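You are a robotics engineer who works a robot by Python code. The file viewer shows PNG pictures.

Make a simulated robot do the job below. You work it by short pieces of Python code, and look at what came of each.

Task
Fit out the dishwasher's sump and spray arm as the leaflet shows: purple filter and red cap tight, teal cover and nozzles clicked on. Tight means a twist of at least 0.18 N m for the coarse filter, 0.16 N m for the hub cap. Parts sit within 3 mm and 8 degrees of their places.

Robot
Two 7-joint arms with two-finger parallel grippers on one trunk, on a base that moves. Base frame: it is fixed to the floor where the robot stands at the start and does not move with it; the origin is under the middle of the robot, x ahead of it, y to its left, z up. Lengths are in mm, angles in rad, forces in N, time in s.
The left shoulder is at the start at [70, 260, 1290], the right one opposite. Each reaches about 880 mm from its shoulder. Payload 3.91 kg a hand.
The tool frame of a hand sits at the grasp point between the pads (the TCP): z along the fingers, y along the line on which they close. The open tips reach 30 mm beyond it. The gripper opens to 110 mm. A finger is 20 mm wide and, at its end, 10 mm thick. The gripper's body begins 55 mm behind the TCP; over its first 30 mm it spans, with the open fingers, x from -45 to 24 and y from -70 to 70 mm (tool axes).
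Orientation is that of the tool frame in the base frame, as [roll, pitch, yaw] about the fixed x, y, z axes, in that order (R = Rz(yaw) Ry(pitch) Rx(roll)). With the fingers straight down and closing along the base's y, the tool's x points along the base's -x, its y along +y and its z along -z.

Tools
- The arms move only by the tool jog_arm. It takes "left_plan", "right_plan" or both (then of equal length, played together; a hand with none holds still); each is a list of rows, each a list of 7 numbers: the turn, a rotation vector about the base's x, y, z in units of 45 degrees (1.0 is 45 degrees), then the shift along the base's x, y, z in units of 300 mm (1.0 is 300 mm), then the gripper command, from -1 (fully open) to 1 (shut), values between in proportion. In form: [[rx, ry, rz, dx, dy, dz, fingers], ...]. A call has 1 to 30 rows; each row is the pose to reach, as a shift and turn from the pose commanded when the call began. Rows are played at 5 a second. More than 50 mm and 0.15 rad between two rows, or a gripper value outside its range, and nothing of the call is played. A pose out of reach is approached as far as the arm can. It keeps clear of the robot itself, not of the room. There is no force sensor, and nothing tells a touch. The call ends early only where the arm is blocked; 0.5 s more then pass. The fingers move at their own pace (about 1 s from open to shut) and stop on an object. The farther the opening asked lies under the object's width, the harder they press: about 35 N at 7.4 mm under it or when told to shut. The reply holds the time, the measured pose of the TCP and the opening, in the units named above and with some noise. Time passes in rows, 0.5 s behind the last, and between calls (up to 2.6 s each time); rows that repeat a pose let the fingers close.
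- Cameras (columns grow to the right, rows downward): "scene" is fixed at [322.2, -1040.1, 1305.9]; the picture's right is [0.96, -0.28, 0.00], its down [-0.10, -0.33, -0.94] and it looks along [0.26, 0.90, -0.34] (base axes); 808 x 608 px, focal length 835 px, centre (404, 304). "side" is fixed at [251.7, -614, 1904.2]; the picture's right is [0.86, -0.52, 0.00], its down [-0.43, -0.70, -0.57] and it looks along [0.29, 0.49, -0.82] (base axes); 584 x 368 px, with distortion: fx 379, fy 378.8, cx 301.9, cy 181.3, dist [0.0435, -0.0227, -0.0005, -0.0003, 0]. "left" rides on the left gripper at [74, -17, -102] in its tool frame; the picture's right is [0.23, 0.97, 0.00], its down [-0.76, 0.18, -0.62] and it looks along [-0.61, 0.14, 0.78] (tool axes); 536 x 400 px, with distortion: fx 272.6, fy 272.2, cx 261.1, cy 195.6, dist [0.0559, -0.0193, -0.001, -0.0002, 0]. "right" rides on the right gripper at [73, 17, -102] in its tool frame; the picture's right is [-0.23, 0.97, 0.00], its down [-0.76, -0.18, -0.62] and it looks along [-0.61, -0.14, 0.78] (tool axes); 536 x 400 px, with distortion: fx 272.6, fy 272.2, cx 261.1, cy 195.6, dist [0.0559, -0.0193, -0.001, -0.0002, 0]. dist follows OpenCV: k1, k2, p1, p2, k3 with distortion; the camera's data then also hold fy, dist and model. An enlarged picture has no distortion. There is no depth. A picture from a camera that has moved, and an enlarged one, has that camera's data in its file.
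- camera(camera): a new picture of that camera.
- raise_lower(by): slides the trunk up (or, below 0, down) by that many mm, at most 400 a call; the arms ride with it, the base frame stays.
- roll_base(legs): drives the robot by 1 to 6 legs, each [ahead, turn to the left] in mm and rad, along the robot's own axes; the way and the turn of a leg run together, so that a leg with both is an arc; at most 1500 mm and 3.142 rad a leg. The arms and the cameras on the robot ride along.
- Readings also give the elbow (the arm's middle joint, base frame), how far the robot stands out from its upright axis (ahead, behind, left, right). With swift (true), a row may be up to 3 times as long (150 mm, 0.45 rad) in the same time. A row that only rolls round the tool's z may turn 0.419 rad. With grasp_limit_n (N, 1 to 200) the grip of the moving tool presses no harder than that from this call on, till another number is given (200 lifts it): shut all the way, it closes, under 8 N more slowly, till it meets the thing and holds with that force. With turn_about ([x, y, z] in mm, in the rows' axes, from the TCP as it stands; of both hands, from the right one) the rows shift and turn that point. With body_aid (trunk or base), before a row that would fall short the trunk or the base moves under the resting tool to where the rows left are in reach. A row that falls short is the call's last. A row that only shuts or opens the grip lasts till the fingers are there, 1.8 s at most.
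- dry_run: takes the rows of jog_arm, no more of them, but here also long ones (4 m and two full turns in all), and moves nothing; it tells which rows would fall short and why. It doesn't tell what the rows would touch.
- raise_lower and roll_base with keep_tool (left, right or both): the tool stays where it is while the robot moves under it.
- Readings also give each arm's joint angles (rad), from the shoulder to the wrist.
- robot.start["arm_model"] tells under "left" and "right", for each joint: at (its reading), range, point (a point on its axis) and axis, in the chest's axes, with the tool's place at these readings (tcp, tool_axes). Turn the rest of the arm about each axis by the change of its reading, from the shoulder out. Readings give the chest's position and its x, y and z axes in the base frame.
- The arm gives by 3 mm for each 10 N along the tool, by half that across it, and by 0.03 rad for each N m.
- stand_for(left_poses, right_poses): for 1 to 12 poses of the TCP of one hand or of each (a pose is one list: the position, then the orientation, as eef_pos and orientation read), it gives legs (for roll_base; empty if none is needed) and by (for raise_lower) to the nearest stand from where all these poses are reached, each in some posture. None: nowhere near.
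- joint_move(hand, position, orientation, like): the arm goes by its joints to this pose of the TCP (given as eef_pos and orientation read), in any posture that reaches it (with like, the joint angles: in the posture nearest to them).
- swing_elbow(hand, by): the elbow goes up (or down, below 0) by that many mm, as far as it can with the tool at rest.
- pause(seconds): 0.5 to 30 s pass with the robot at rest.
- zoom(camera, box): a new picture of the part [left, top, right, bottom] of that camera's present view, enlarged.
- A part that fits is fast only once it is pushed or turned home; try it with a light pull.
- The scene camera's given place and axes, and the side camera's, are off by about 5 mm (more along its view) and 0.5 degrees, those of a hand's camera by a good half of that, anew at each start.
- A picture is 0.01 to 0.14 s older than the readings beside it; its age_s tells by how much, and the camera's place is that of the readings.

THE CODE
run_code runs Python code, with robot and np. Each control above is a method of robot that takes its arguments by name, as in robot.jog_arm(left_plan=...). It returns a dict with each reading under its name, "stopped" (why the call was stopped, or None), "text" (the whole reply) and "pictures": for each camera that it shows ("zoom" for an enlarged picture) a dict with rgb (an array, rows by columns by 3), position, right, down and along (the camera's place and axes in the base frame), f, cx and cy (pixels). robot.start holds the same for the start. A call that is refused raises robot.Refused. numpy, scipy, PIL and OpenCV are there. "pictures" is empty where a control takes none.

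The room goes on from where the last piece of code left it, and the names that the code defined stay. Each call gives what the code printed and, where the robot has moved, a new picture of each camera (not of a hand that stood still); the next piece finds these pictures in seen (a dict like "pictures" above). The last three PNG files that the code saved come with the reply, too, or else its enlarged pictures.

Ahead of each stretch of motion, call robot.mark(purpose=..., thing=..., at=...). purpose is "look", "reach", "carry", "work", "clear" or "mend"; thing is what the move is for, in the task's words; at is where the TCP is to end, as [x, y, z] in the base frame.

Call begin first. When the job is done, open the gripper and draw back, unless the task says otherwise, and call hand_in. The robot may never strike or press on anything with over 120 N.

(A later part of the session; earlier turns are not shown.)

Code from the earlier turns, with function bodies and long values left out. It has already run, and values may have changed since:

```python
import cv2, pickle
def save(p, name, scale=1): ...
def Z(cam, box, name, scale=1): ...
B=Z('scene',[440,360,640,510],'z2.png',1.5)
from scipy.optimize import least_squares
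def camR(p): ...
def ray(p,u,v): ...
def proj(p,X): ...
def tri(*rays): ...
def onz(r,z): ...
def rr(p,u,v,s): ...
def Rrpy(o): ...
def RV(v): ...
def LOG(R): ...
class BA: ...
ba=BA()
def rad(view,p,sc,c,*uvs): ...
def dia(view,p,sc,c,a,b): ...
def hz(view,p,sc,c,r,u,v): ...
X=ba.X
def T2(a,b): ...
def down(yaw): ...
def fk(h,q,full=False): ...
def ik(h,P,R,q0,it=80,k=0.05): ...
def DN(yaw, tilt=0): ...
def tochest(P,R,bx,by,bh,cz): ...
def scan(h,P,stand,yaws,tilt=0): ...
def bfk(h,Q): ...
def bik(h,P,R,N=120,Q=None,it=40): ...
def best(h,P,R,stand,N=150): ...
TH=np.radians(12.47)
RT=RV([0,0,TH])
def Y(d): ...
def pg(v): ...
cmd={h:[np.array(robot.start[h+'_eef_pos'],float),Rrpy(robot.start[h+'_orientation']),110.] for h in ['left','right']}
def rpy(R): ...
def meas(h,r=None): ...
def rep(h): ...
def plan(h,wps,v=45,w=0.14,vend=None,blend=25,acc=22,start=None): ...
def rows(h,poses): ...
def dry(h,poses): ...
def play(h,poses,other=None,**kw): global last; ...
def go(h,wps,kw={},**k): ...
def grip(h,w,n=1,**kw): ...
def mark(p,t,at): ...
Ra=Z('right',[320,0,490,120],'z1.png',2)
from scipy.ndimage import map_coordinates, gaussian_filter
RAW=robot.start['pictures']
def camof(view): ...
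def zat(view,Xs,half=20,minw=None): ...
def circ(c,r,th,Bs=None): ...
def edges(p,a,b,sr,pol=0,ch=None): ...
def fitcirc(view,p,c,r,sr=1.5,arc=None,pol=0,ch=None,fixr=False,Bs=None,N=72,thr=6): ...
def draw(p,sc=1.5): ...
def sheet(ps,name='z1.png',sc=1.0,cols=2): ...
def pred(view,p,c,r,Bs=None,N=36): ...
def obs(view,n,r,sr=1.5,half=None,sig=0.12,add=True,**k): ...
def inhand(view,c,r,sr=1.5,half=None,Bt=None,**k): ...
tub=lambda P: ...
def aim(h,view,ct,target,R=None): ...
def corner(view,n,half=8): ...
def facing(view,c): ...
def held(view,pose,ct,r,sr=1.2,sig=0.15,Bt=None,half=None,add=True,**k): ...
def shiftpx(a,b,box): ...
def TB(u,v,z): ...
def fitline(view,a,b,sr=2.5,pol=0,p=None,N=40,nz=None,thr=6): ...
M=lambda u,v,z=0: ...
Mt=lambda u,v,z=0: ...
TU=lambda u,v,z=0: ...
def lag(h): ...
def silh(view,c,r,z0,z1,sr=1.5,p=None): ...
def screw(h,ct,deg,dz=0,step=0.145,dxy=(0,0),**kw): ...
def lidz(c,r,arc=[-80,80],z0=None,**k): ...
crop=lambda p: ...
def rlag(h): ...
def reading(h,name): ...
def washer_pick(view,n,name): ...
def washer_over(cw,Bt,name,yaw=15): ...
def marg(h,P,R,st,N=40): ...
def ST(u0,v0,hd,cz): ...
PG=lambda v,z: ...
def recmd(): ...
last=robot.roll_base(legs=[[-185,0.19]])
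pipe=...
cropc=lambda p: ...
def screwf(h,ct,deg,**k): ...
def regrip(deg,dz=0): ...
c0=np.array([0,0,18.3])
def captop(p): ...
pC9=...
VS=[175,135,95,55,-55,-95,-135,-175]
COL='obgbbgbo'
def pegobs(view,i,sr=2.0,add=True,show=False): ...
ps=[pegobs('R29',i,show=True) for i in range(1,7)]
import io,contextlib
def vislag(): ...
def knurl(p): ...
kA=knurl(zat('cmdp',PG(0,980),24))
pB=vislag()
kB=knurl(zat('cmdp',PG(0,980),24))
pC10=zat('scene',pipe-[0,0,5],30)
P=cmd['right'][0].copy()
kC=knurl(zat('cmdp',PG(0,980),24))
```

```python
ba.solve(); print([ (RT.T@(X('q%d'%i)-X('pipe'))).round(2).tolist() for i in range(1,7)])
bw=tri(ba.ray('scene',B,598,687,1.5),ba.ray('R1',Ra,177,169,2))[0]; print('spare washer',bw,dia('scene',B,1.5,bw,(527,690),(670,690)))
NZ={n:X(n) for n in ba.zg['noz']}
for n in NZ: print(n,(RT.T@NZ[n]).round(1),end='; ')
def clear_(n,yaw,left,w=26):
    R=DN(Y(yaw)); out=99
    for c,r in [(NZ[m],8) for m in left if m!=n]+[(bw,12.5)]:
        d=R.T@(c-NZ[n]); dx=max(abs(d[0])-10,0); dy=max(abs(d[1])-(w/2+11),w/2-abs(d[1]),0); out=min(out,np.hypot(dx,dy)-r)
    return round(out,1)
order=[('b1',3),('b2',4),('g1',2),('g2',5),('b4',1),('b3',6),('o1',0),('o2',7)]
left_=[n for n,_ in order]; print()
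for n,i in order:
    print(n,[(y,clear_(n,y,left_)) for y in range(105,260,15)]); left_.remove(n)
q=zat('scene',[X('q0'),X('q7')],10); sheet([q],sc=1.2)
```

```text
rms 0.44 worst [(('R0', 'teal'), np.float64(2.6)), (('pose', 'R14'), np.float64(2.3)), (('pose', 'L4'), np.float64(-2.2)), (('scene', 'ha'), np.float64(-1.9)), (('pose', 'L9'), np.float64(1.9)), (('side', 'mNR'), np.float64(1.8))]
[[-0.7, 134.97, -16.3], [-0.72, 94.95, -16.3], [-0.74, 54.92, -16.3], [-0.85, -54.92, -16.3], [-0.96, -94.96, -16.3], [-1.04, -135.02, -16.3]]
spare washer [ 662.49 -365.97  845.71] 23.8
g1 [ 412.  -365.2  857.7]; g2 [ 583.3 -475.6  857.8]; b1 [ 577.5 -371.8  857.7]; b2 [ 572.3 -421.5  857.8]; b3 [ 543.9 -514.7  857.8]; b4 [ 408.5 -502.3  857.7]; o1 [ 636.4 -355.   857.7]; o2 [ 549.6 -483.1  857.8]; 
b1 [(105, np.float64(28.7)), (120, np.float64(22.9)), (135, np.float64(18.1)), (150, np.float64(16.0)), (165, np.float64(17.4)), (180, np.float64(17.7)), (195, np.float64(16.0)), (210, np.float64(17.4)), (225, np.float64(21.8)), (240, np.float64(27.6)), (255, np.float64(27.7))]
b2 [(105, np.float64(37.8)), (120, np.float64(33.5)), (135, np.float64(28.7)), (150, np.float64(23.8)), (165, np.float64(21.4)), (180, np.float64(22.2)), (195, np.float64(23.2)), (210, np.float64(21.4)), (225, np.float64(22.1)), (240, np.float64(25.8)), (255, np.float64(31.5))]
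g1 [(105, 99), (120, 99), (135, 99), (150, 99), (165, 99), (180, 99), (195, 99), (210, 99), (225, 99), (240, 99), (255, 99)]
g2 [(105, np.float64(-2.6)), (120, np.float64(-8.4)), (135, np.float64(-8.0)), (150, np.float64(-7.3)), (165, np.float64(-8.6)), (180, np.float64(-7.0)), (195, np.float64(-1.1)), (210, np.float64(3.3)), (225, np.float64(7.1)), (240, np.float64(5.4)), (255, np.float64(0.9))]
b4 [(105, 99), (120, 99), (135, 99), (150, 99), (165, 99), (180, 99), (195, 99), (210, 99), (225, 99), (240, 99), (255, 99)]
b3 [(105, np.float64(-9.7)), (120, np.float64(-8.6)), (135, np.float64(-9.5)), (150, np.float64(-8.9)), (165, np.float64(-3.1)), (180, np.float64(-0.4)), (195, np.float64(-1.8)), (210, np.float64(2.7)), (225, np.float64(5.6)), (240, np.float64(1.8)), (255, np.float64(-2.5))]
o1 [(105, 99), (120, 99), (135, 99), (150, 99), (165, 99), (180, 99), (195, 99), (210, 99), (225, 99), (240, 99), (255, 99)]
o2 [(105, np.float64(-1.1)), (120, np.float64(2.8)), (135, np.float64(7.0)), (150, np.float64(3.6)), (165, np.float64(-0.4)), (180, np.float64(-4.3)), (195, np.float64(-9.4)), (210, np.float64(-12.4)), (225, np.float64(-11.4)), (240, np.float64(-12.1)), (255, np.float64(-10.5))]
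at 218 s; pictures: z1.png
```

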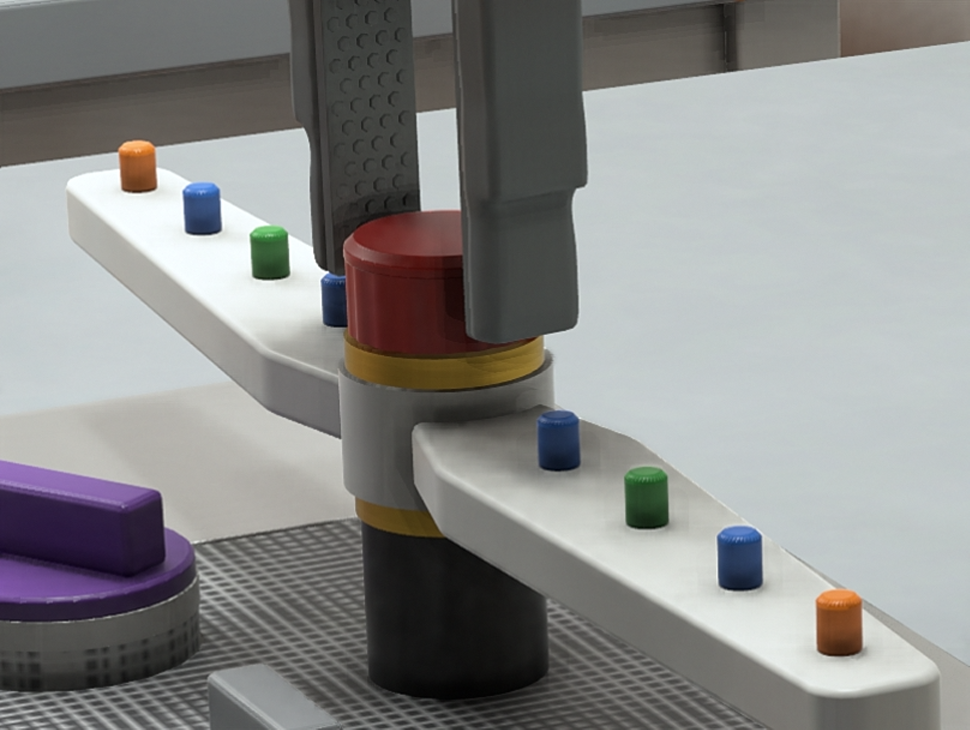

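```python
def quiet(f,*a,**k):
    with contextlib.redirect_stdout(io.StringIO()): return f(*a,**k)
print('pegs by scene',[np.round(quiet(silh,'scene',PG(VS[i],960),4,960.5,966,1.5)[0].mean(),2) for i in (0,1,2,4,5,6,7)])
PZ=968.6; placed={}; armphi=[0.0]
def setpose(name):
    """hand pose from the reading and the command together"""
    reading('right',name); h,R,t,sp,sr=ba.poses[name]; ba.poses[name]=(h,R,0.6*t+0.4*(cmd['right'][0]+BIAS),sp,sr); return ba.tool(name)
BIAS=np.array([0,0.2,0.7])
def dot(view,c,sr=2.5):
    p=zat(view,c,12); f=fitcirc(view,p,c,1.39,sr,pol=1 if True else 0)
    if f is None or f['inl']<0.8 or abs(f['r']-1.39)>0.15:
        f=fitcirc(view,p,c,1.39,sr,pol=0)
    if f is None or f['inl']<0.8 or abs(f['r']-1.39)>0.15: return None,p
    return f,p
def to_nozzle(n,yaw):
    P=cmd['right'][0].copy(); c=NZ[n]; Rn=DN(Y(yaw)); Tn=np.array([c[0],c[1],c[2]+30+15]); cu=RT.T@c; pu=RT.T@P
    wps=[([P[0],P[1],1040],None,24),(TB(np.clip(cu[0],515,560),min(-275,pu[1]-60),1030),Rn,26)]
    if cu[0]<480: wps.append((TB(cu[0]+10,cu[1],935),))
    else: wps.append((Tn+[0,0,45],))
    pl=plan('right',wps+[(Tn,)],blend=24)
    if not dry('right',pl): return False
    mark('reach','nozzle',Tn-[0,0,29]); return play('right',pl)
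def pick_nozzle(n):
    R,t=setpose('N'); f,p=dot('N',NZ[n])
    if f is None: print('nozzle not where expected'); sheet([p]); return None
    c=f['c']; print(n,'seen off',c-NZ[n]); d=c-t
    T=cmd['right'][0]+[d[0],d[1],0]-R@[0,0,45]*[1,1,0]; T[2]=cmd['right'][0][2]-(t[2]-(c[2]+16.3))
    go('right',[(T,None,25)],v=13); grip('right',0)
    if not 13<last['right_gripper_width']<17: print('bad grip'); return None
    R,t=setpose('N'); ce=R.T@(c-t); ce[1]=0; f,p=dot('N',R@ce+t)
    if f is None: print('no dot in hand'); sheet([p]); return None
    cn=R.T@(f['c']-t); print('in hand',cn); return cn,R.T@[0,0,1.],p
def pegpos(i,phi=None): return np.r_[(pipe+RV([0,0,TH+(armphi[0] if phi is None else phi)])@[0,VS[i],0])[:2],PZ]
def to_peg(i,held_):
    cn,up,_=held_; nb=cn-17*up; P=cmd['right'][0].copy(); pu=RT.T@P
    Rq=DN(Y(180)); Rq=RV(np.cross(Rq@up,[0,0,1.])*0.5)@Rq; Tq=pegpos(i)+[0,0,6]-Rq@nb-BIAS; tu=RT.T@Tq; zc=1040 if VS[i]>0 else 1028
    wps=[(P+[0,0,45 if pu[0]>480 else 35],),(TB(np.clip(pu[0],512,550),min(-280,max(pu[1],-300)),zc-4),Rq),([Tq[0],Tq[1],zc],),(Tq,None,None,10)]
    pl=plan('right',wps,blend=22)
    if not dry('right',pl+plan('right',[(Tq-[0,0,22],)],start=pl[-1])): return False
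    mark('carry','nozzle',Tq-[0,0,16]); return play('right',pl)
def lineup(i,held_):
    cn,up,_=held_; R,t=setpose('N'); O=[]; ps=[]
    for j in range(8):
        if j==i or abs(VS[j]-VS[i])>125: continue
        c=pegpos(j)+([0,0,placed[j]-PZ] if j in placed else 0); ct=R.T@(c-t)
        uv=ba.proj('N',RAW['right'],c)[0]
        if not(15<uv[0]<520 and 15<uv[1]<200): continue
        if j in placed: f,p=dot('N',c,2.0); z=placed[j]
        else:
            p=zat('N',c,9); ch={'o':[-0.3,0.2,1],'b':[1,0.4,-0.4],'g':[0.8,-0.2,0.8]}[COL[j]]; z=PZ-1.2
            f=fitcirc('N',p,c-[0,0,1.2],4,2.0,arc=[88,272],pol=1,ch=ch,fixr=True,thr=10)
            if f is not None and f['inl']<0.75: f=None
        if f is not None: O.append((j,z,np.array(ba.norm(p,*f['uv'],1))))
    c=pegpos(i)-[0,0,10]; pT=zat('N',c+[0,0,14],16); ch={'o':[-0.3,0.2,1],'b':[1,0.4,-0.4],'g':[0.8,-0.2,0.8]}[COL[i]]
    fb_=fitcirc('N',pT,c,4,1.5,arc=[-75,75],pol=1,ch=ch,fixr=True,thr=10)
    fd=fitcirc('N',pT,R@cn+t,1.39,1.5,pol=1); cn2=R.T@(fd['c']-t) if fd and fd['inl']>0.8 else cn
    Rc,tc=ba.he('right')
    def res(x):
        R2=RV(x[3:6]/1000)@R; t2=t+x[:3]; r=list(x[:3]/0.55)+list(x[3:6]/2.0)+[(x[6]/1000-armphi[0])/0.004]+list(x[7:9]/0.3)
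        for j,z,xy in O:
            c=pegpos(j,x[6]/1000)+[x[7],x[8],z-PZ]; q=Rc.T@(R2.T@(c-t2)-tc); r+=list((q[:2]-xy*q[2])/0.12)
        return np.array(r)
    x=least_squares(res,np.r_[np.zeros(6),armphi[0]*1000,0,0],loss='soft_l1',f_scale=2).x; armphi[0]=x[6]/1000
    R2=RV(x[3:6]/1000)@R; t2=t+x[:3]; d=R2@(cn2-17*up)+t2-(pegpos(i)+[x[7],x[8],0])
    db=None
    if fb_ is not None and fb_['inl']>0.6:
        xy=ba.norm(pT,*fb_['uv'],1); o=R2@tc+t2; dd=R2@Rc@[xy[0],xy[1],1]; db=R2@(cn2-17*up)+t2-(o+dd*(PZ-10-o[2])/dd[2])-[0,0,10]
    print('marks',[o[0] for o in O],'res',np.abs(res(x)[9:]).max().round(1) if O else None,'arm mrad',x[6].round(1),'in hand',cn2,'nozzle-peg (tub axes)',RT.T@d,'by peg foot',None if db is None else RT.T@db)
    return d,db,pT,cn2
if to_nozzle('b1',180):
    hd=pick_nozzle('b1')
    if hd and to_peg(3,hd):
        d,db,pT,cn2=lineup(3,hd); qs=zat('scene',pegpos(3)+[0,0,8],25); sheet([pT,qs],sc=0.9)
```

```text
pegs by scene [np.float64(-0.0), np.float64(-0.04), np.float64(-0.06), np.float64(-0.14), np.float64(-0.16), np.float64(-0.23), np.float64(-0.28)]
dry 13 every row is in reach
right pos [ 645.3 -239.9  904.6] err [ 1.19 -1.6   1.88] rot err mrad [-1.3 -1.3  0.4] w 25.9 q [ 1.35  0.99 -2.12  1.78 -0.86 -0.26 -0.66] chest z 1391.6 t 221.1 
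b1 seen off [ 0.41 -0.05  0.  ]
right pos [ 643.9 -238.   873.8] err [ 0.15 -0.59  1.19] rot err mrad [-0.9 -3.3  0.4] w 25.9 q [ 1.27  0.95 -2.12  1.7  -0.79 -0.27 -0.69] chest z 1391.5 t 222.1 
right pos [ 644.1 -238.   873.6] err [ 0.35 -0.59  0.99] rot err mrad [-0.9 -3.3  0.4] w 15.0 q [ 1.27  0.95 -2.12  1.7  -0.79 -0.26 -0.69] chest z 1391.5 t 222.6 
in hand [-0.6  -0.21 15.76]
dry 19 every row is in reach
right pos [ 500.1  140.6 1008.4] err [ 0.36 -0.24  1.73] rot err mrad [-0.9  0.3  0.4] w 15.0 q [ 1.53 -0.   -1.98  1.77 -1.18 -0.12  0.37] chest z 1393.6 t 226.5 
marks [0, 1, 2, 4] res 0.4 arm mrad -1.6 in hand [-0.68 -0.24 15.76] nozzle-peg (tub axes) [-0.17 -0.4   5.77] by peg foot [ 0.02 -0.63  5.77]
at 227 s; pictures: scene, right, side, z1.png
```

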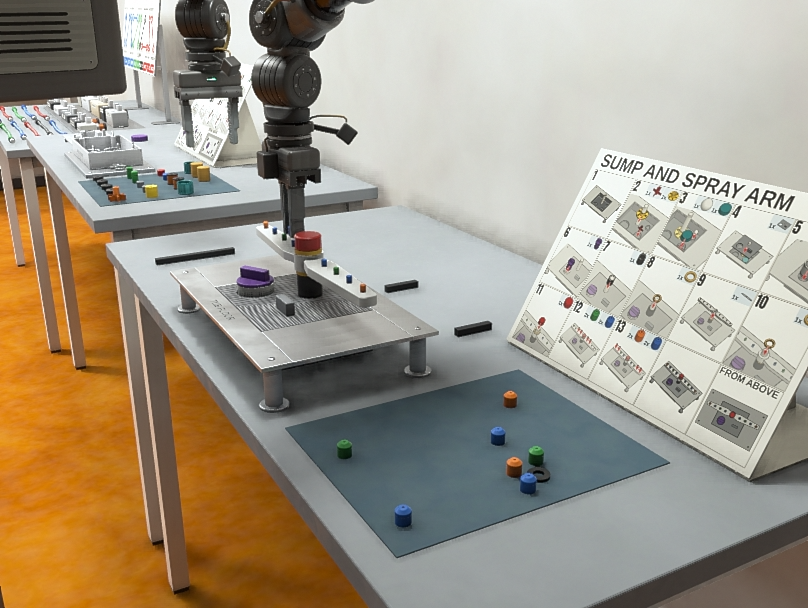

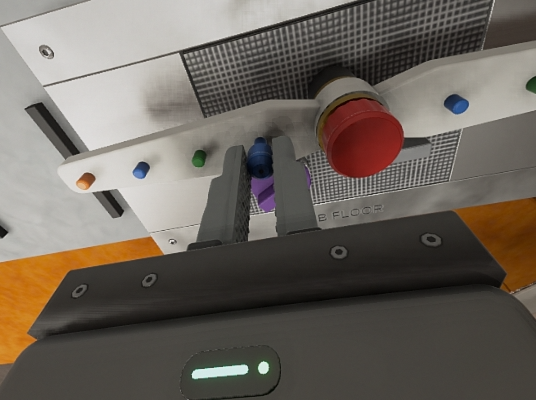

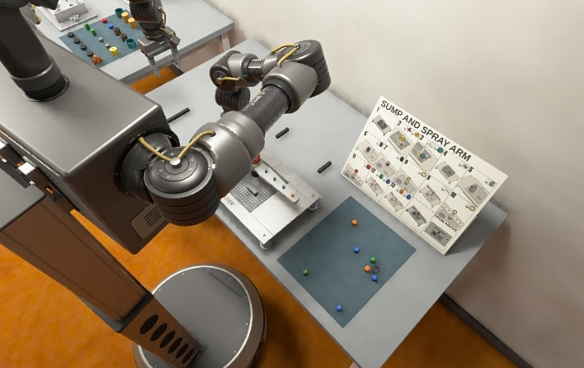

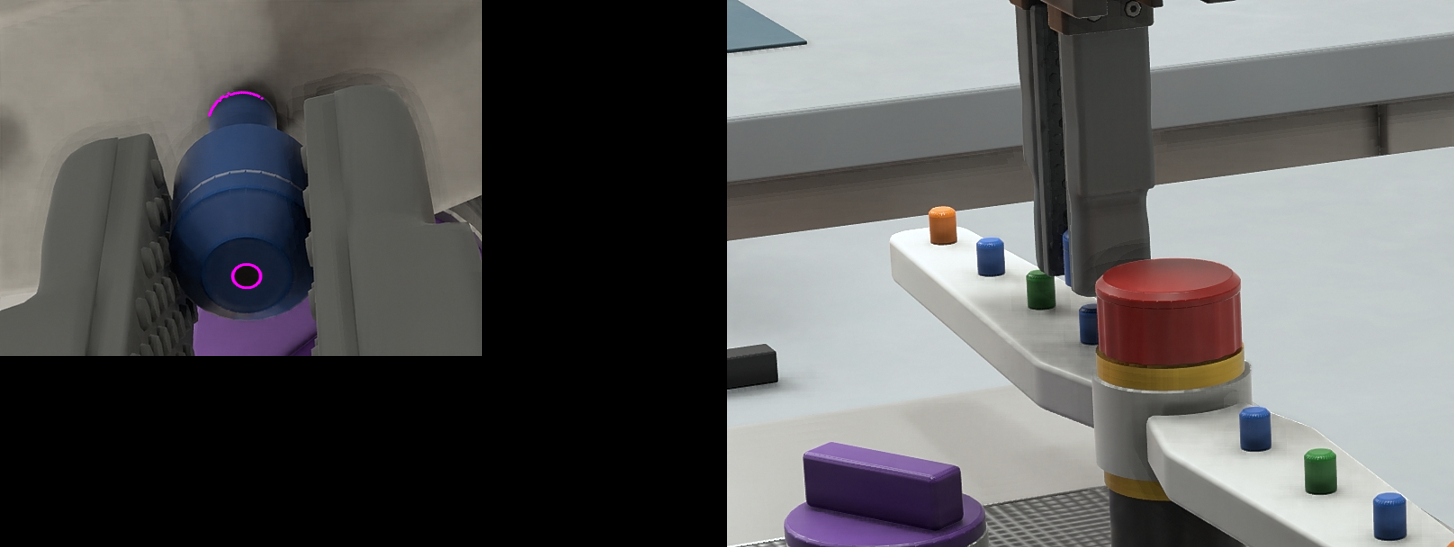

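```python
import inspect
sheet([pT],'z1.png')
```

```text
at 227 s; pictures: z1.png
```

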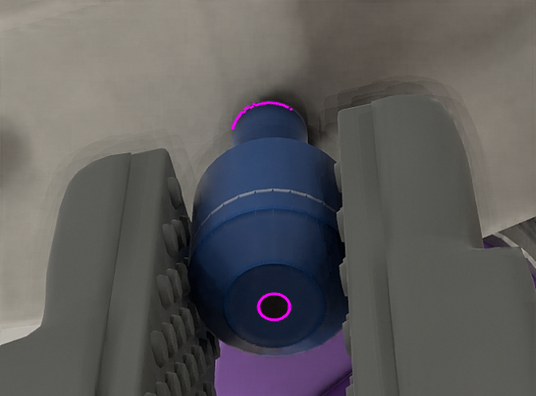

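```python
def lower_on(i,d,db,extra=0.0):
    global Pseat,lag0
    dd=d if db is None else (d+db)/2
    lag0=lag('right')
    P=cmd['right'][0]-[dd[0],dd[1],0]; Pseat=P-[0,0,d[2]+10]
    mark('work','nozzle',Pseat)
    return go('right',[(P-[0,0,2],None,None,3),(Pseat-[0,0,extra],None,None,3)],blend=1,vend=1.5)
def nozview(i,cn):
    R,t=setpose('N'); c=R@cn+t; p=zat('N',c-[0,0,10],20); f=fitcirc('N',p,c,1.39,2.5,pol=1)
    cn2=R.T@(f['c']-t) if f else None
    print('lag',round(lag('right'),2),'cmd rel seat',round(cmd['right'][0][2]-Pseat[2],2),'dot in hand',cn2,'dot z',None if f is None else f['c'][2].round(2))
    return p
lower_on(3,d,db)
pA=nozview(3,cn2); imA=robot.camera(camera='right')['pictures']['right']
zs=robot.zoom(camera='scene',box=[0,0,808,608])
sheet([pA],'z1.png')
```

```text
right pos [500.7 141.7 993.2] err [1.   0.34 2.31] rot err mrad [ 4.6 -0.5 -0.6] w 15.0 q [ 1.5  -0.01 -2.    1.74 -1.16 -0.14  0.35] chest z 1393.7 t 228.0 
lag 2.31 cmd rel seat 0.0 dot in hand [-0.64 -0.23 15.76] dot z 976.79
at 228 s; pictures: scene, right, side, z1.png
```

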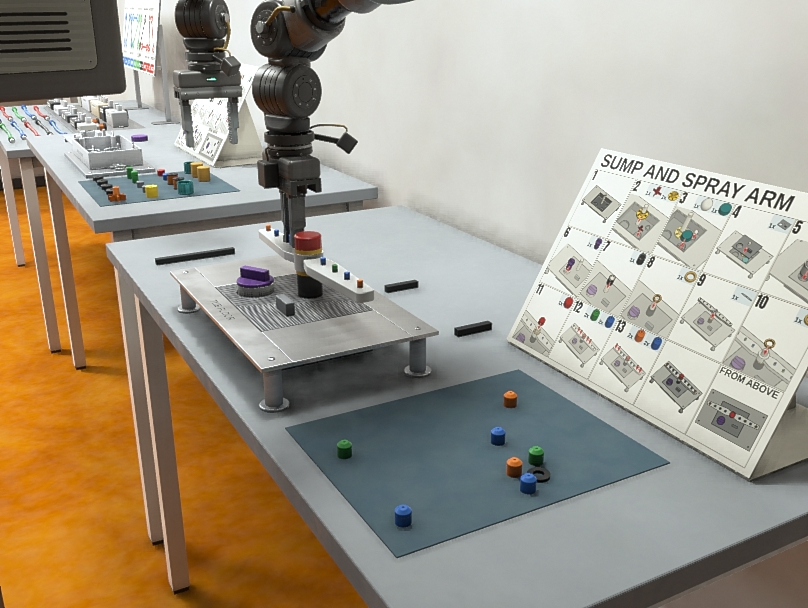

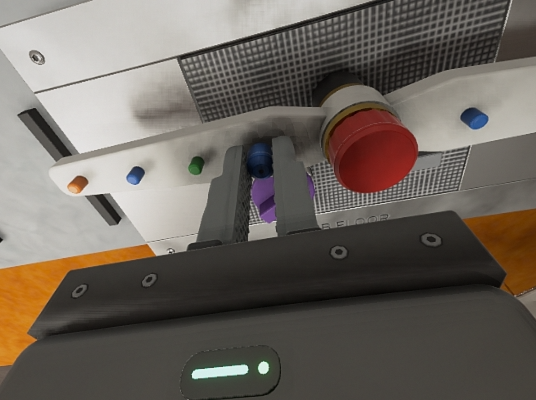

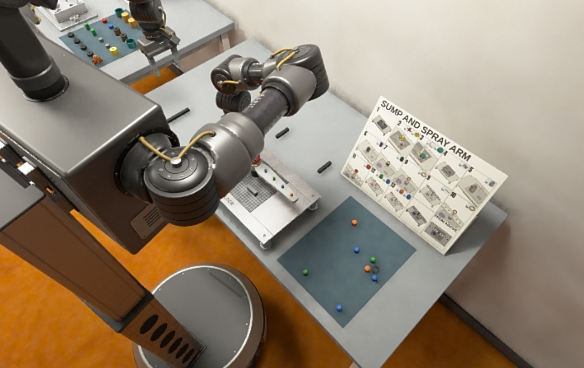

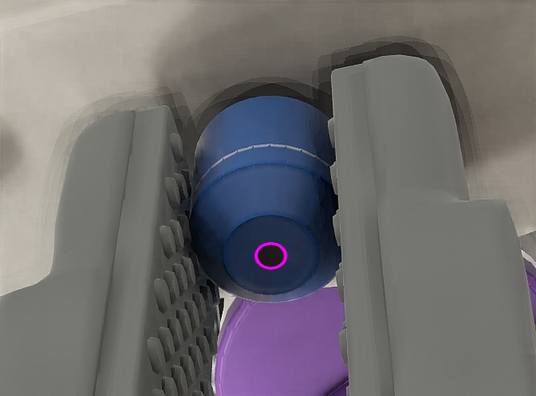

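```python
def nozheight(i,cn,show=None):
    """height of the held nozzle's top from the other pegs, with the nozzle on the peg's axis"""
    R,t=setpose('N'); O=[]; c=R@cn+t; p0=zat('N',c-[0,0,10],20); fd=fitcirc('N',p0,c,1.39,2.5,pol=1)
    if fd is not None and fd['inl']>0.8: cn=R.T@(fd['c']-t)
    for j in range(8):
        if j==i or abs(VS[j]-VS[i])>125: continue
        c=pegpos(j)+([0,0,placed[j]-PZ] if j in placed else 0)
        uv=ba.proj('N',RAW['right'],c)[0]
        if not(15<uv[0]<520 and 15<uv[1]<215): continue
        if j in placed: f,p=dot('N',c,2.5); z=placed[j]
        else:
            p=zat('N',c,9); ch={'o':[-0.3,0.2,1],'b':[1,0.4,-0.4],'g':[0.8,-0.2,0.8]}[COL[j]]; z=PZ-1.2
            f=fitcirc('N',p,c-[0,0,1.2],4,2.5,arc=[88,272],pol=1,ch=ch,fixr=True,thr=10)
            if f is not None and f['inl']<0.75: f=None
        if f is not None: O.append((j,z,np.array(ba.norm(p,*f['uv'],1))))
    Rc,tc=ba.he('right')
    def res(x):
        R2=RV(x[3:6]/1000)@R; t2=t+x[:3]; r=list(x[:3]/0.9)+list(x[3:6]/2.5)+[(x[6]/1000-armphi[0])/0.008]+list(x[7:9]/0.3)
        r+=list(((R2@cn+t2-pegpos(i,x[6]/1000))[:2]-x[7:9])/0.25)
        for j,z,xy in O:
            c=pegpos(j,x[6]/1000)+[x[7],x[8],z-PZ]; q=Rc.T@(R2.T@(c-t2)-tc); r+=list((q[:2]-xy*q[2])/0.12)
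        return np.array(r)
    x=least_squares(res,np.r_[np.zeros(6),armphi[0]*1000,0,0],loss='soft_l1',f_scale=2).x
    z=(RV(x[3:6]/1000)@R@cn+t+x[:3])[2]
    print('  lag %.2f cmd-seat %.2f in hand %.2f nozzle top %.2f (reading %.2f) marks'%(lag('right'),cmd['right'][0][2]-Pseat[2],cn[2],z,(R@cn+meas('right')[0])[2]),[o[0] for o in O],'res',np.abs(res(x)[9:]).max().round(1),'arm mrad',x[6].round(1))
    return z,p0,cn
zA,_,_=nozheight(3,cn2)
mark('work','nozzle',Pseat)
go('right',[(Pseat-[0,0,4],None,None,2)],vend=1.5)
zB,pB,_=nozheight(3,cn2); imB=robot.camera(camera='right')['pictures']['right']
print(shiftpx(imA,imB,(60,150,215,200)))
sheet([pA,pB],'z1.png')
```

```text
lag 2.31 cmd-seat 0.00 in hand 15.76 nozzle top 976.10 (reading 977.43) marks [4] res 0.3 arm mrad -15.2
right pos [500.1 140.7 989.8] err [ 0.4  -0.66  2.91] rot err mrad [ 0.3 -0.4  0.4] w 15.0 q [ 1.5  -0.01 -2.    1.73 -1.16 -0.14  0.34] chest z 1393.6 t 228.9 
  lag 2.91 cmd-seat -4.00 in hand 15.76 nozzle top 972.32 (reading 974.03) marks [4] res 0.3 arm mrad -14.3
(array([-2.  ,  2.85]), np.float32(0.98059833))
at 229 s; pictures: scene, right, side, z1.png
```

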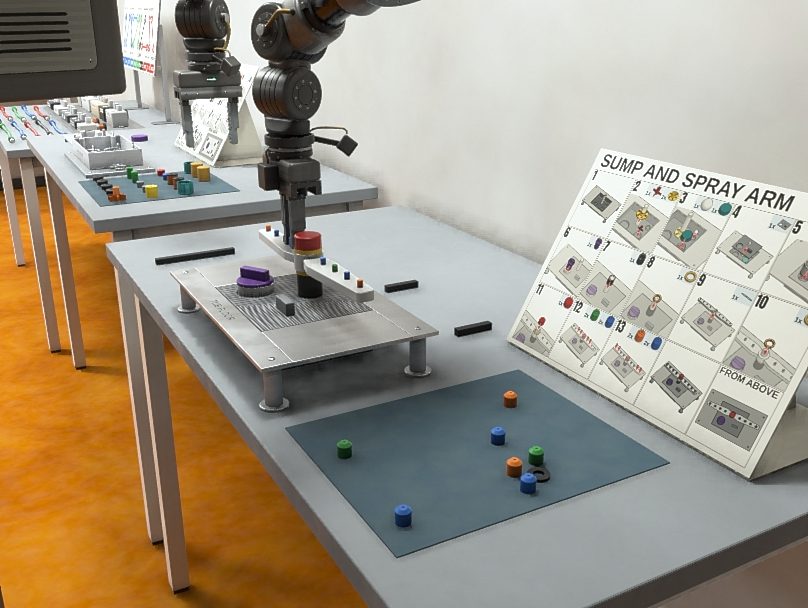

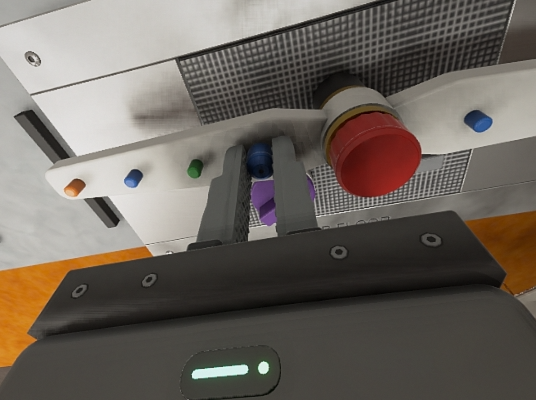

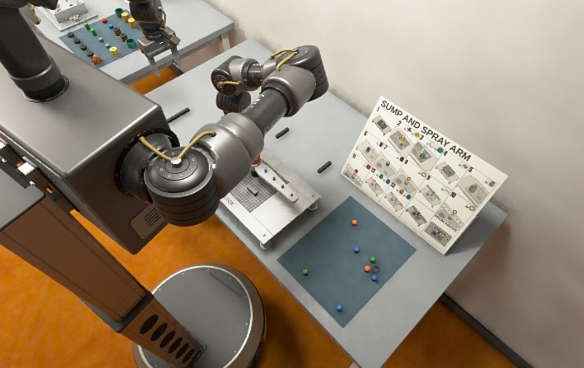

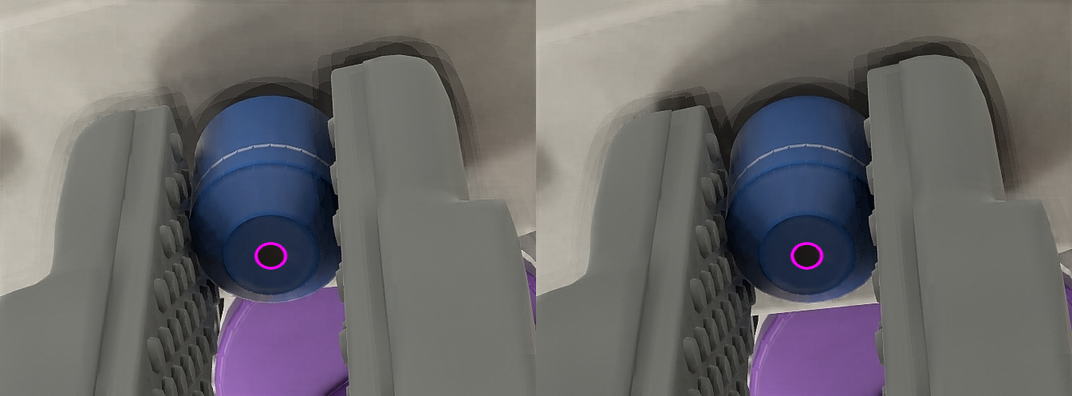

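```python
R,t=setpose('N'); ps=[]
for j in [0,1,2,4]:
    c=pegpos(j); p=zat('N',c-[0,0,5],14); ch={'o':[-0.3,0.2,1],'b':[1,0.4,-0.4],'g':[0.8,-0.2,0.8]}[COL[j]]
    f=fitcirc('N',p,c-[0,0,1.2],4,2.5,arc=[88,272],pol=1,ch=ch,fixr=True,thr=10)
    f2=fitcirc('N',p,c-[0,0,10],4,2.5,arc=[-80,80],pol=1,ch=ch,fixr=True,thr=10)
    print(j,None if f is None else (RT.T@(f['c']-c),f['inl']),None if f2 is None else (RT.T@(f2['c']-c),f2['inl'])); ps.append(p)
sheet(ps,'z1.png')
p=zat('scene',pegpos(3),45); p2=zat('scene',pegpos(5),45); sheet([p,p2],'z2.png')
print(list(ba.pts.keys()) if hasattr(ba,'pts') else dir(ba))
```

```text
0 None (array([  2.71,   0.55, -10.  ]), 0.3)
1 None (array([  3.81,  -2.23, -10.  ]), 0.28)
2 (array([-2.24,  0.6 , -1.2 ]), 0.15) (array([  3.56,  -1.81, -10.  ]), 0.83)
4 (array([-2.11, -0.66, -1.2 ]), 1.0) (array([ -1.93,  -0.68, -10.  ]), 0.72)
[]
at 229 s; pictures: z1.png, z2.png
```

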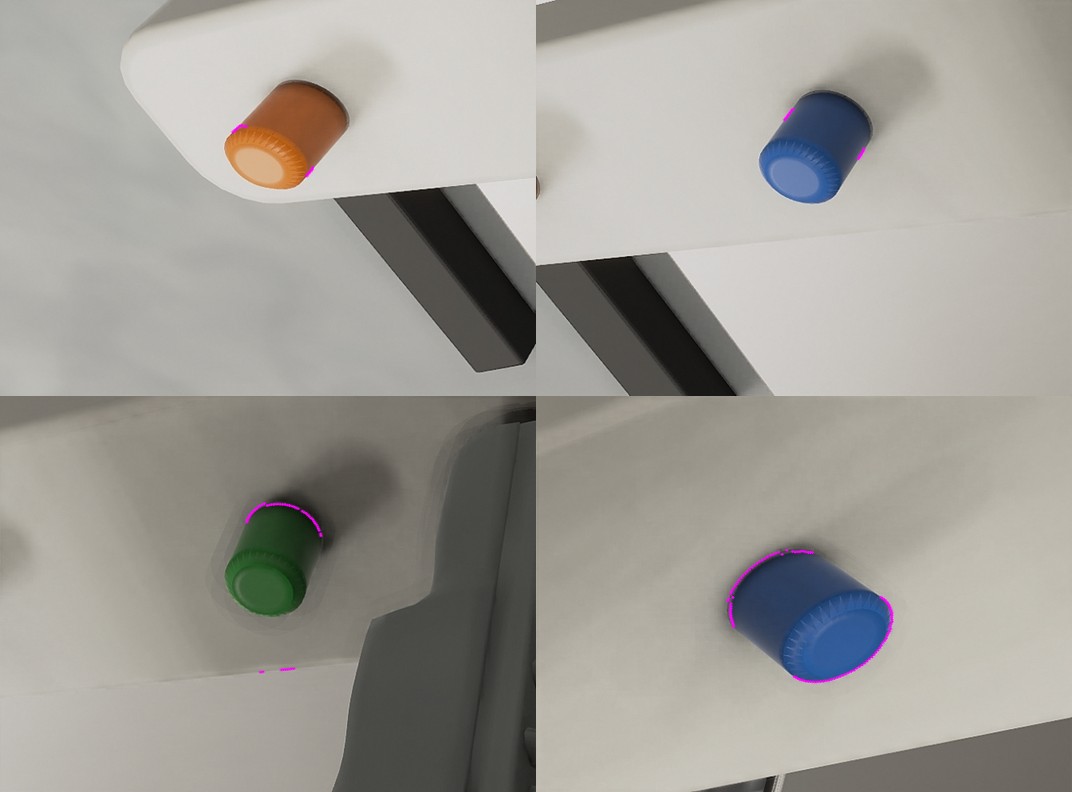

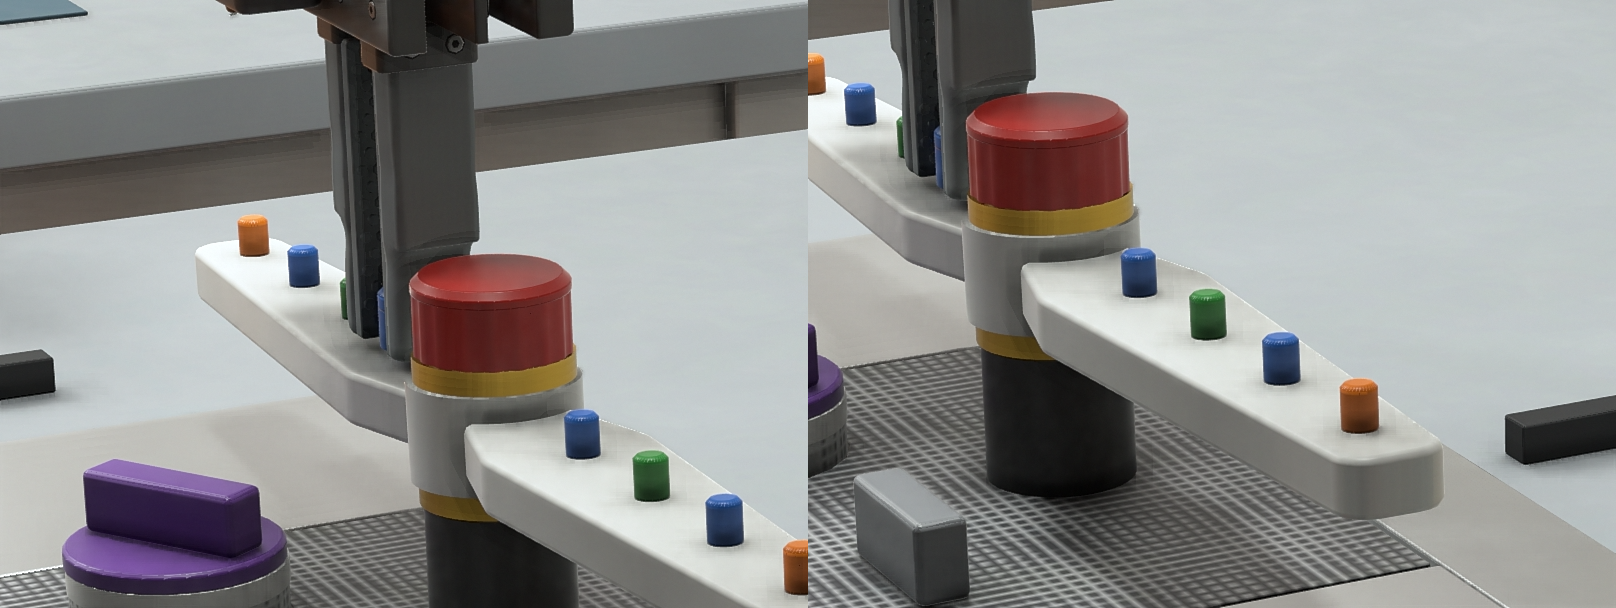

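```python
HUE={'o':(5,22),'b':(98,122),'g':(45,80)}
def blob(view,p,c,col,rad):
    hsv=cv2.cvtColor(p['rgb'],cv2.COLOR_RGB2HSV); lo,hi=HUE[col]
    m=((hsv[...,0]>=lo)&(hsv[...,0]<=hi)&(hsv[...,1]>75)&(hsv[...,2]>18)).astype(np.uint8)
    m=cv2.morphologyEx(m,cv2.MORPH_OPEN,np.ones((3,3),np.uint8))
    n,lab,st,ce=cv2.connectedComponentsWithStats(m); uv=ba.proj(view,p,c)[0]; R,t=ba.cam(view); k=p['f']/((c-t)@R)[2]
    best=None
    for q in range(1,n):
        if st[q,4]>20*k*k and np.linalg.norm(ce[q]-uv)<rad*k and (best is None or np.linalg.norm(ce[q]-uv)<np.linalg.norm(ce[best]-uv)): best=q
    if best is None: return None
    pts=np.argwhere(lab==best)[:,::-1].astype(np.int32); hull=cv2.convexHull(pts); M=cv2.moments(hull)
    p.setdefault('lines',[]).append(np.r_[hull[:,0],hull[:1,0]].astype(float))
    return np.array([M['m10'],M['m01']])/M['m00'],M['m00']/k/k
HUBC=np.r_[pipe[:2],953.0]
def armstate(js=(0,1,4,5,6,7),verbose=True):
    O=[];ps=[]
    for grp in ([j for j in js if j<4],[j for j in js if j>=4]):
        if not grp: continue
        p=zat('scene',np.array([pegpos(j) for j in grp]),25); ps.append(p)
        for j in grp:
            c=pegpos(j,0)-[0,0,5 if j not in placed else 2]; b=blob('scene',p,c,COL[j],12)
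            if b is not None: O.append((j,c,p,b[0],b[1]))
    def res(x):
        Rm=RT@RV([x[0]/1000,0,x[1]/1000])@RT.T
        return np.concatenate([(ba.proj('scene',p,HUBC+Rm@(c-HUBC)+RT@[x[2],0,x[3]])[0]-uv)*1150/p['f'] for j,c,p,uv,a in O]+[[x[2]*0.1,x[3]*0.1]])
    so=least_squares(res,np.zeros(4),loss='soft_l1',f_scale=0.3); x=so.x
    if verbose: print('  arm tilt mrad (+: left end up) %.1f yaw %.1f du %.2f dz %.2f'%tuple(x),'areas',{o[0]:round(o[4]) for o in O},'res',np.abs(so.fun).max().round(2))
    return x,ps
x,ps=armstate(); sheet(ps,'z1.png')
```

```text
arm tilt mrad (+: left end up) -35.0 yaw -21.6 du -0.21 dz 0.35 areas {0: 79, 1: 77, 4: 79, 5: 75, 6: 78, 7: 83} res 0.08
at 229 s; pictures: z1.png
```

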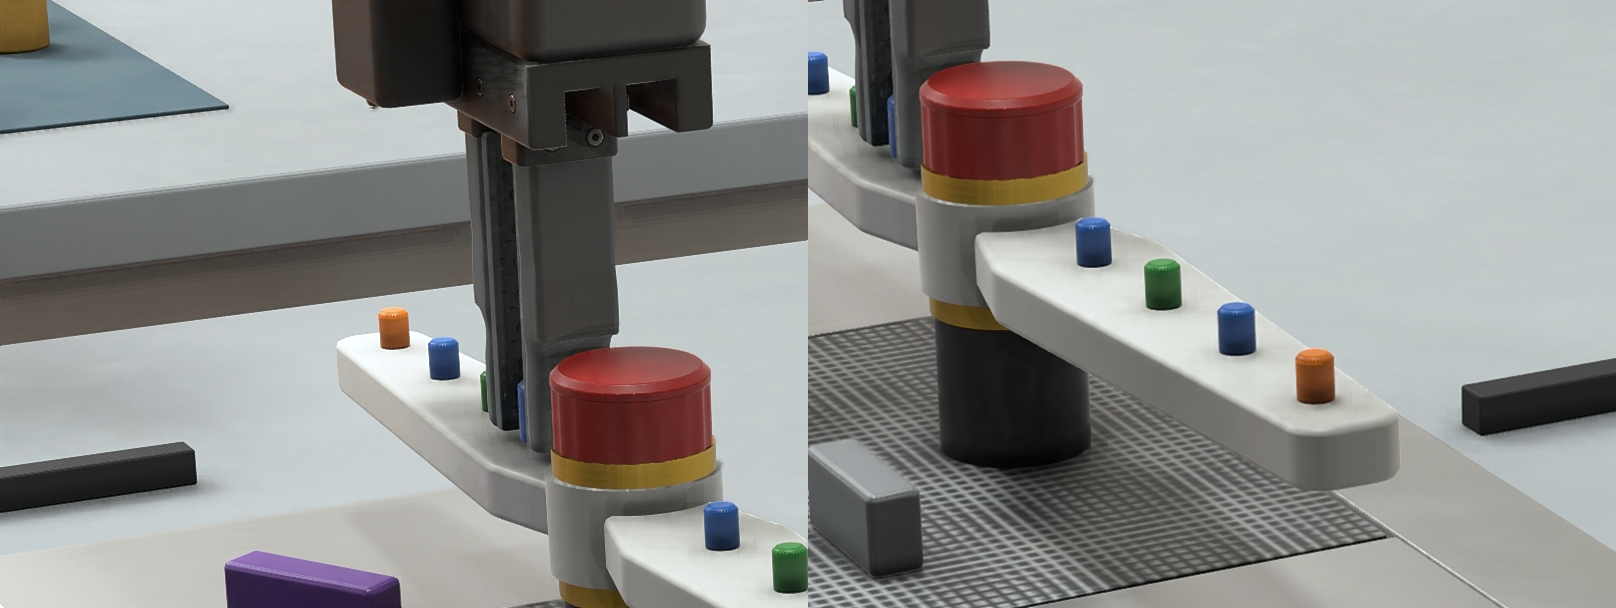

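```python
def handarm(i,cn,onpeg=True,verbose=True,tilt0=0,yaw0=None):
    """arm's pose as the hand camera sees it; gives nozzle top minus peg top in the arm's axes"""
    R,t=setpose('N'); O=[]; ps=[]; c=R@cn+t; p0=zat('N',c-[0,0,10],20); fd=fitcirc('N',p0,c,1.39,2.5,pol=1)
    if fd is not None and fd['inl']>0.8: cn=R.T@(fd['c']-t)
    yaw0=armphi[0]*1000 if yaw0 is None else yaw0
    loc=lambda j,z:np.array([0,VS[j],z-HUBC[2]])
    AR=lambda ti,ya:RT@RV([0,0,ya/1000])@RV([ti/1000,0,0])
    for j in range(8):
        if j==i or abs(VS[j]-VS[i])>125: continue
        z=placed[j] if j in placed else PZ-1.2; c=HUBC+AR(tilt0,yaw0)@loc(j,z)
        uv=ba.proj('N',RAW['right'],c)[0]
        if not(15<uv[0]<520 and 15<uv[1]<205): continue
        if j in placed: f,p=dot('N',c,2.5)
        else:
            p=zat('N',c,12); ch={'o':[-0.3,0.2,1],'b':[1,0.4,-0.4],'g':[0.8,-0.2,0.8]}[COL[j]]
            b=blob('N',p,c-[0,0,4],COL[j],10)
            if b is not None:
                o,dd=ba.ray('N',p,*b[0],1); c=o+dd*(c[2]-3.9-o[2])/dd[2]+[0,0,3.9]
            f=fitcirc('N',p,c,4,1.5,arc=[88,272],pol=1,ch=ch,fixr=True,thr=10)
            if f is not None and f['inl']<0.75: f=None
        ps.append(p)
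        if f is not None: O.append((j,z,np.array(ba.norm(p,*f['uv'],1))))
    Rc,tc=ba.he('right')
    def rel(x):
        A=AR(x[6],x[7]); return A.T@(RV(x[3:6]/1000)@R@cn+t+x[:3]-HUBC-RT@x[8:11])-loc(i,PZ)
    def res(x):
        R2=RV(x[3:6]/1000)@R; t2=t+x[:3]; A=AR(x[6],x[7])
        r=list(x[:3]/0.7)+list(x[3:6]/2.5)+[(x[6]-tilt0)/5,(x[7]-yaw0)/5]+list(x[8:11]/0.4)
        if onpeg: r+=list((rel(x)[:2]-(A.T@R2@[0,0,-7.])[:2])/0.2)
        for j,z,xy in O:
            q=Rc.T@(R2.T@(HUBC+RT@x[8:11]+A@loc(j,z)-t2)-tc); r+=list((q[:2]-xy*q[2])/0.1)
        return np.array(r)
    so=least_squares(res,np.r_[np.zeros(6),tilt0,yaw0,0,0,0],loss='soft_l1',f_scale=2); x=so.x
    if verbose: print('  lag %.2f cmd-seat %.2f in hand %.2f'%(lag('right'),cmd['right'][0][2]-Pseat[2],cn[2]),'nozzle top - peg top',rel(x),'tilt %.0f yaw %.0f'%(x[6],x[7]),'hand off',RT.T@x[:3],'marks',[o[0] for o in O],'res',np.abs(so.fun[11:]).max().round(1))
    return rel(x),x,p0,ps
r1,x1,p0,ps=handarm(3,cn2,tilt0=-35,yaw0=-21); r1,x1,p0,ps=handarm(3,cn2,False,tilt0=-35,yaw0=-21)
mark('work','nozzle',Pseat-[0,0,3])
go('right',[(Pseat-[0,0,7],None,None,2)],vend=1.5)
xs,pss=armstate()
r2,x2,p1,ps=handarm(3,cn2,tilt0=xs[0],yaw0=xs[1]); handarm(3,cn2,False,tilt0=xs[0],yaw0=xs[1])
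sheet([p0,p1]+ps,'z1.png'); sheet(pss,'z2.png')
```

```text
lag 2.91 cmd-seat -4.00 in hand 15.76 nozzle top - peg top [-0.6  -0.15  7.45] tilt -33 yaw -22 hand off [0.32 0.49 0.82] marks [0, 1, 2, 4] res 2.9
  lag 2.91 cmd-seat -4.00 in hand 15.76 nozzle top - peg top [-0.63 -0.12  7.44] tilt -33 yaw -22 hand off [0.3  0.51 0.82] marks [0, 1, 2, 4] res 0.9
right pos [499.4 140.4 990.2] err [-0.3  -0.96  6.31] rot err mrad [ 0.7 -2.4  0.4] w 15.0 q [ 1.49 -0.01 -2.    1.73 -1.16 -0.14  0.34] chest z 1394.0 t 229.5 
  arm tilt mrad (+: left end up) -37.9 yaw -19.3 du -0.21 dz 0.37 areas {0: 79, 1: 76, 4: 78, 5: 75, 6: 78, 7: 82} res 0.05
  lag 6.31 cmd-seat -7.00 in hand 15.76 nozzle top - peg top [-0.61 -0.16  5.94] tilt -36 yaw -21 hand off [0.58 0.56 0.26] marks [0, 1, 2, 4] res 2.9
  lag 6.31 cmd-seat -7.00 in hand 15.76 nozzle top - peg top [-0.64 -0.13  5.93] tilt -36 yaw -21 hand off [0.56 0.58 0.26] marks [0, 1, 2, 4] res 0.8
at 230 s; pictures: scene, side, z1.png, z2.png
```

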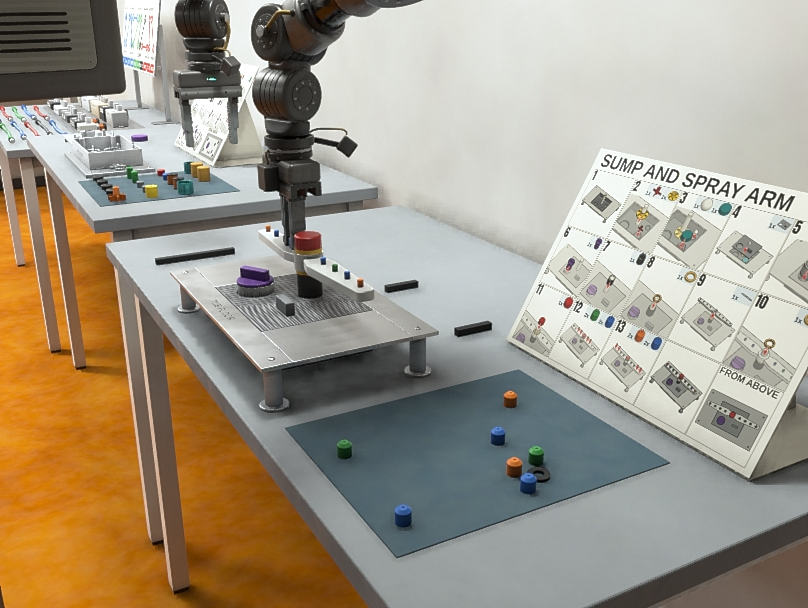

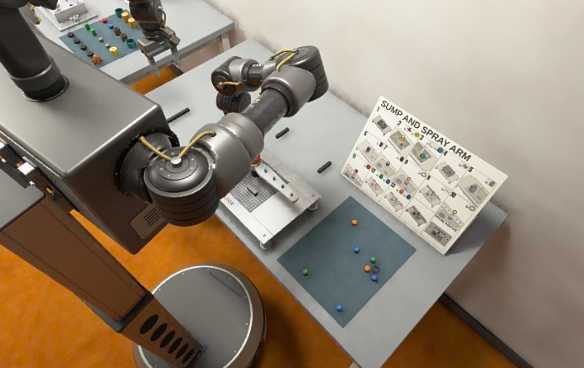

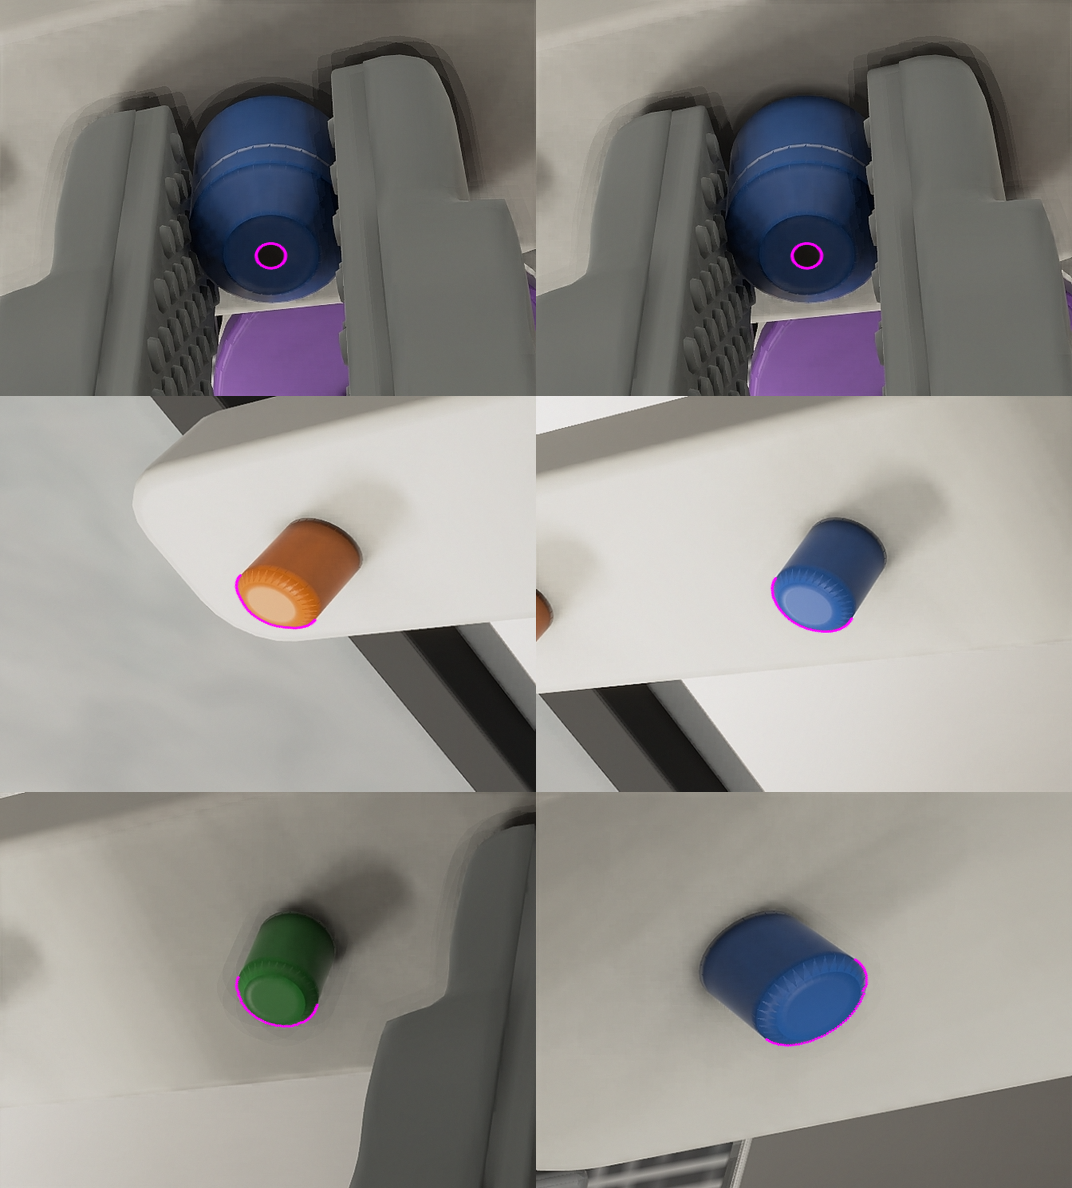

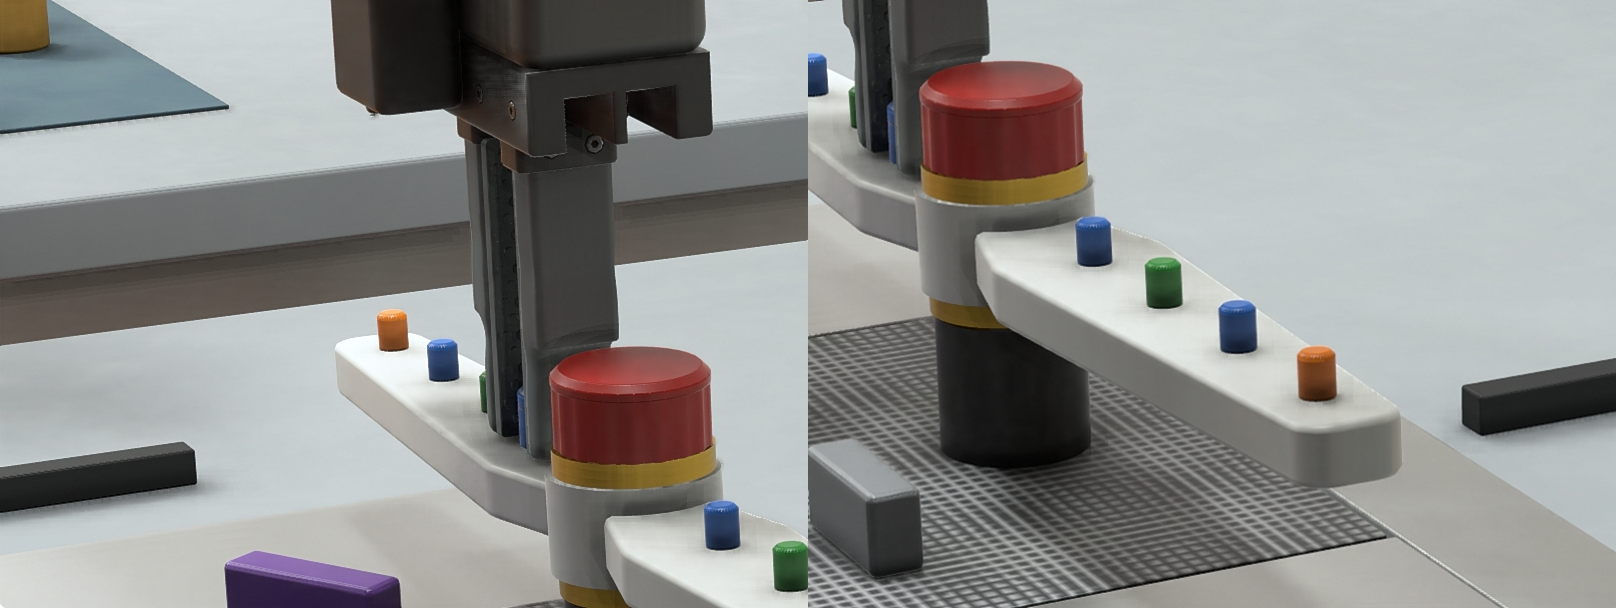

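```python
mark('work','nozzle',Pseat+[0,0,2.3])
go('right',[(Pseat+[0,0,2.3]+RT@[-0.9,0,0],None,None,3)],vend=1.5)
xs,pss=armstate()
r2,x2,p2,ps=handarm(3,cn2,False,tilt0=xs[0],yaw0=xs[1])
sheet([p1,p2],'z1.png'); sheet(pss,'z2.png'); print(BIAS)
```

```text
right pos [498.8 141.3 992.9] err [-0.02  0.13 -0.29] rot err mrad [0.1 0.5 0.4] w 15.0 q [ 1.5  -0.01 -2.    1.74 -1.16 -0.14  0.35] chest z 1394.4 t 230.5 
  arm tilt mrad (+: left end up) 29.7 yaw 1.9 du -0.31 dz 0.47 areas {0: 89, 1: 78, 4: 79, 5: 76, 6: 79, 7: 82} res 0.09
  lag -0.29 cmd-seat 2.30 in hand 15.76 nozzle top - peg top [-0.6   0.58  5.92] tilt 33 yaw 1 hand off [ 0.16 -0.48 -0.94] marks [0, 1, 2, 4] res 0.4
[0.  0.2 0.7]
at 231 s; pictures: scene, right, side, z1.png, z2.png
```

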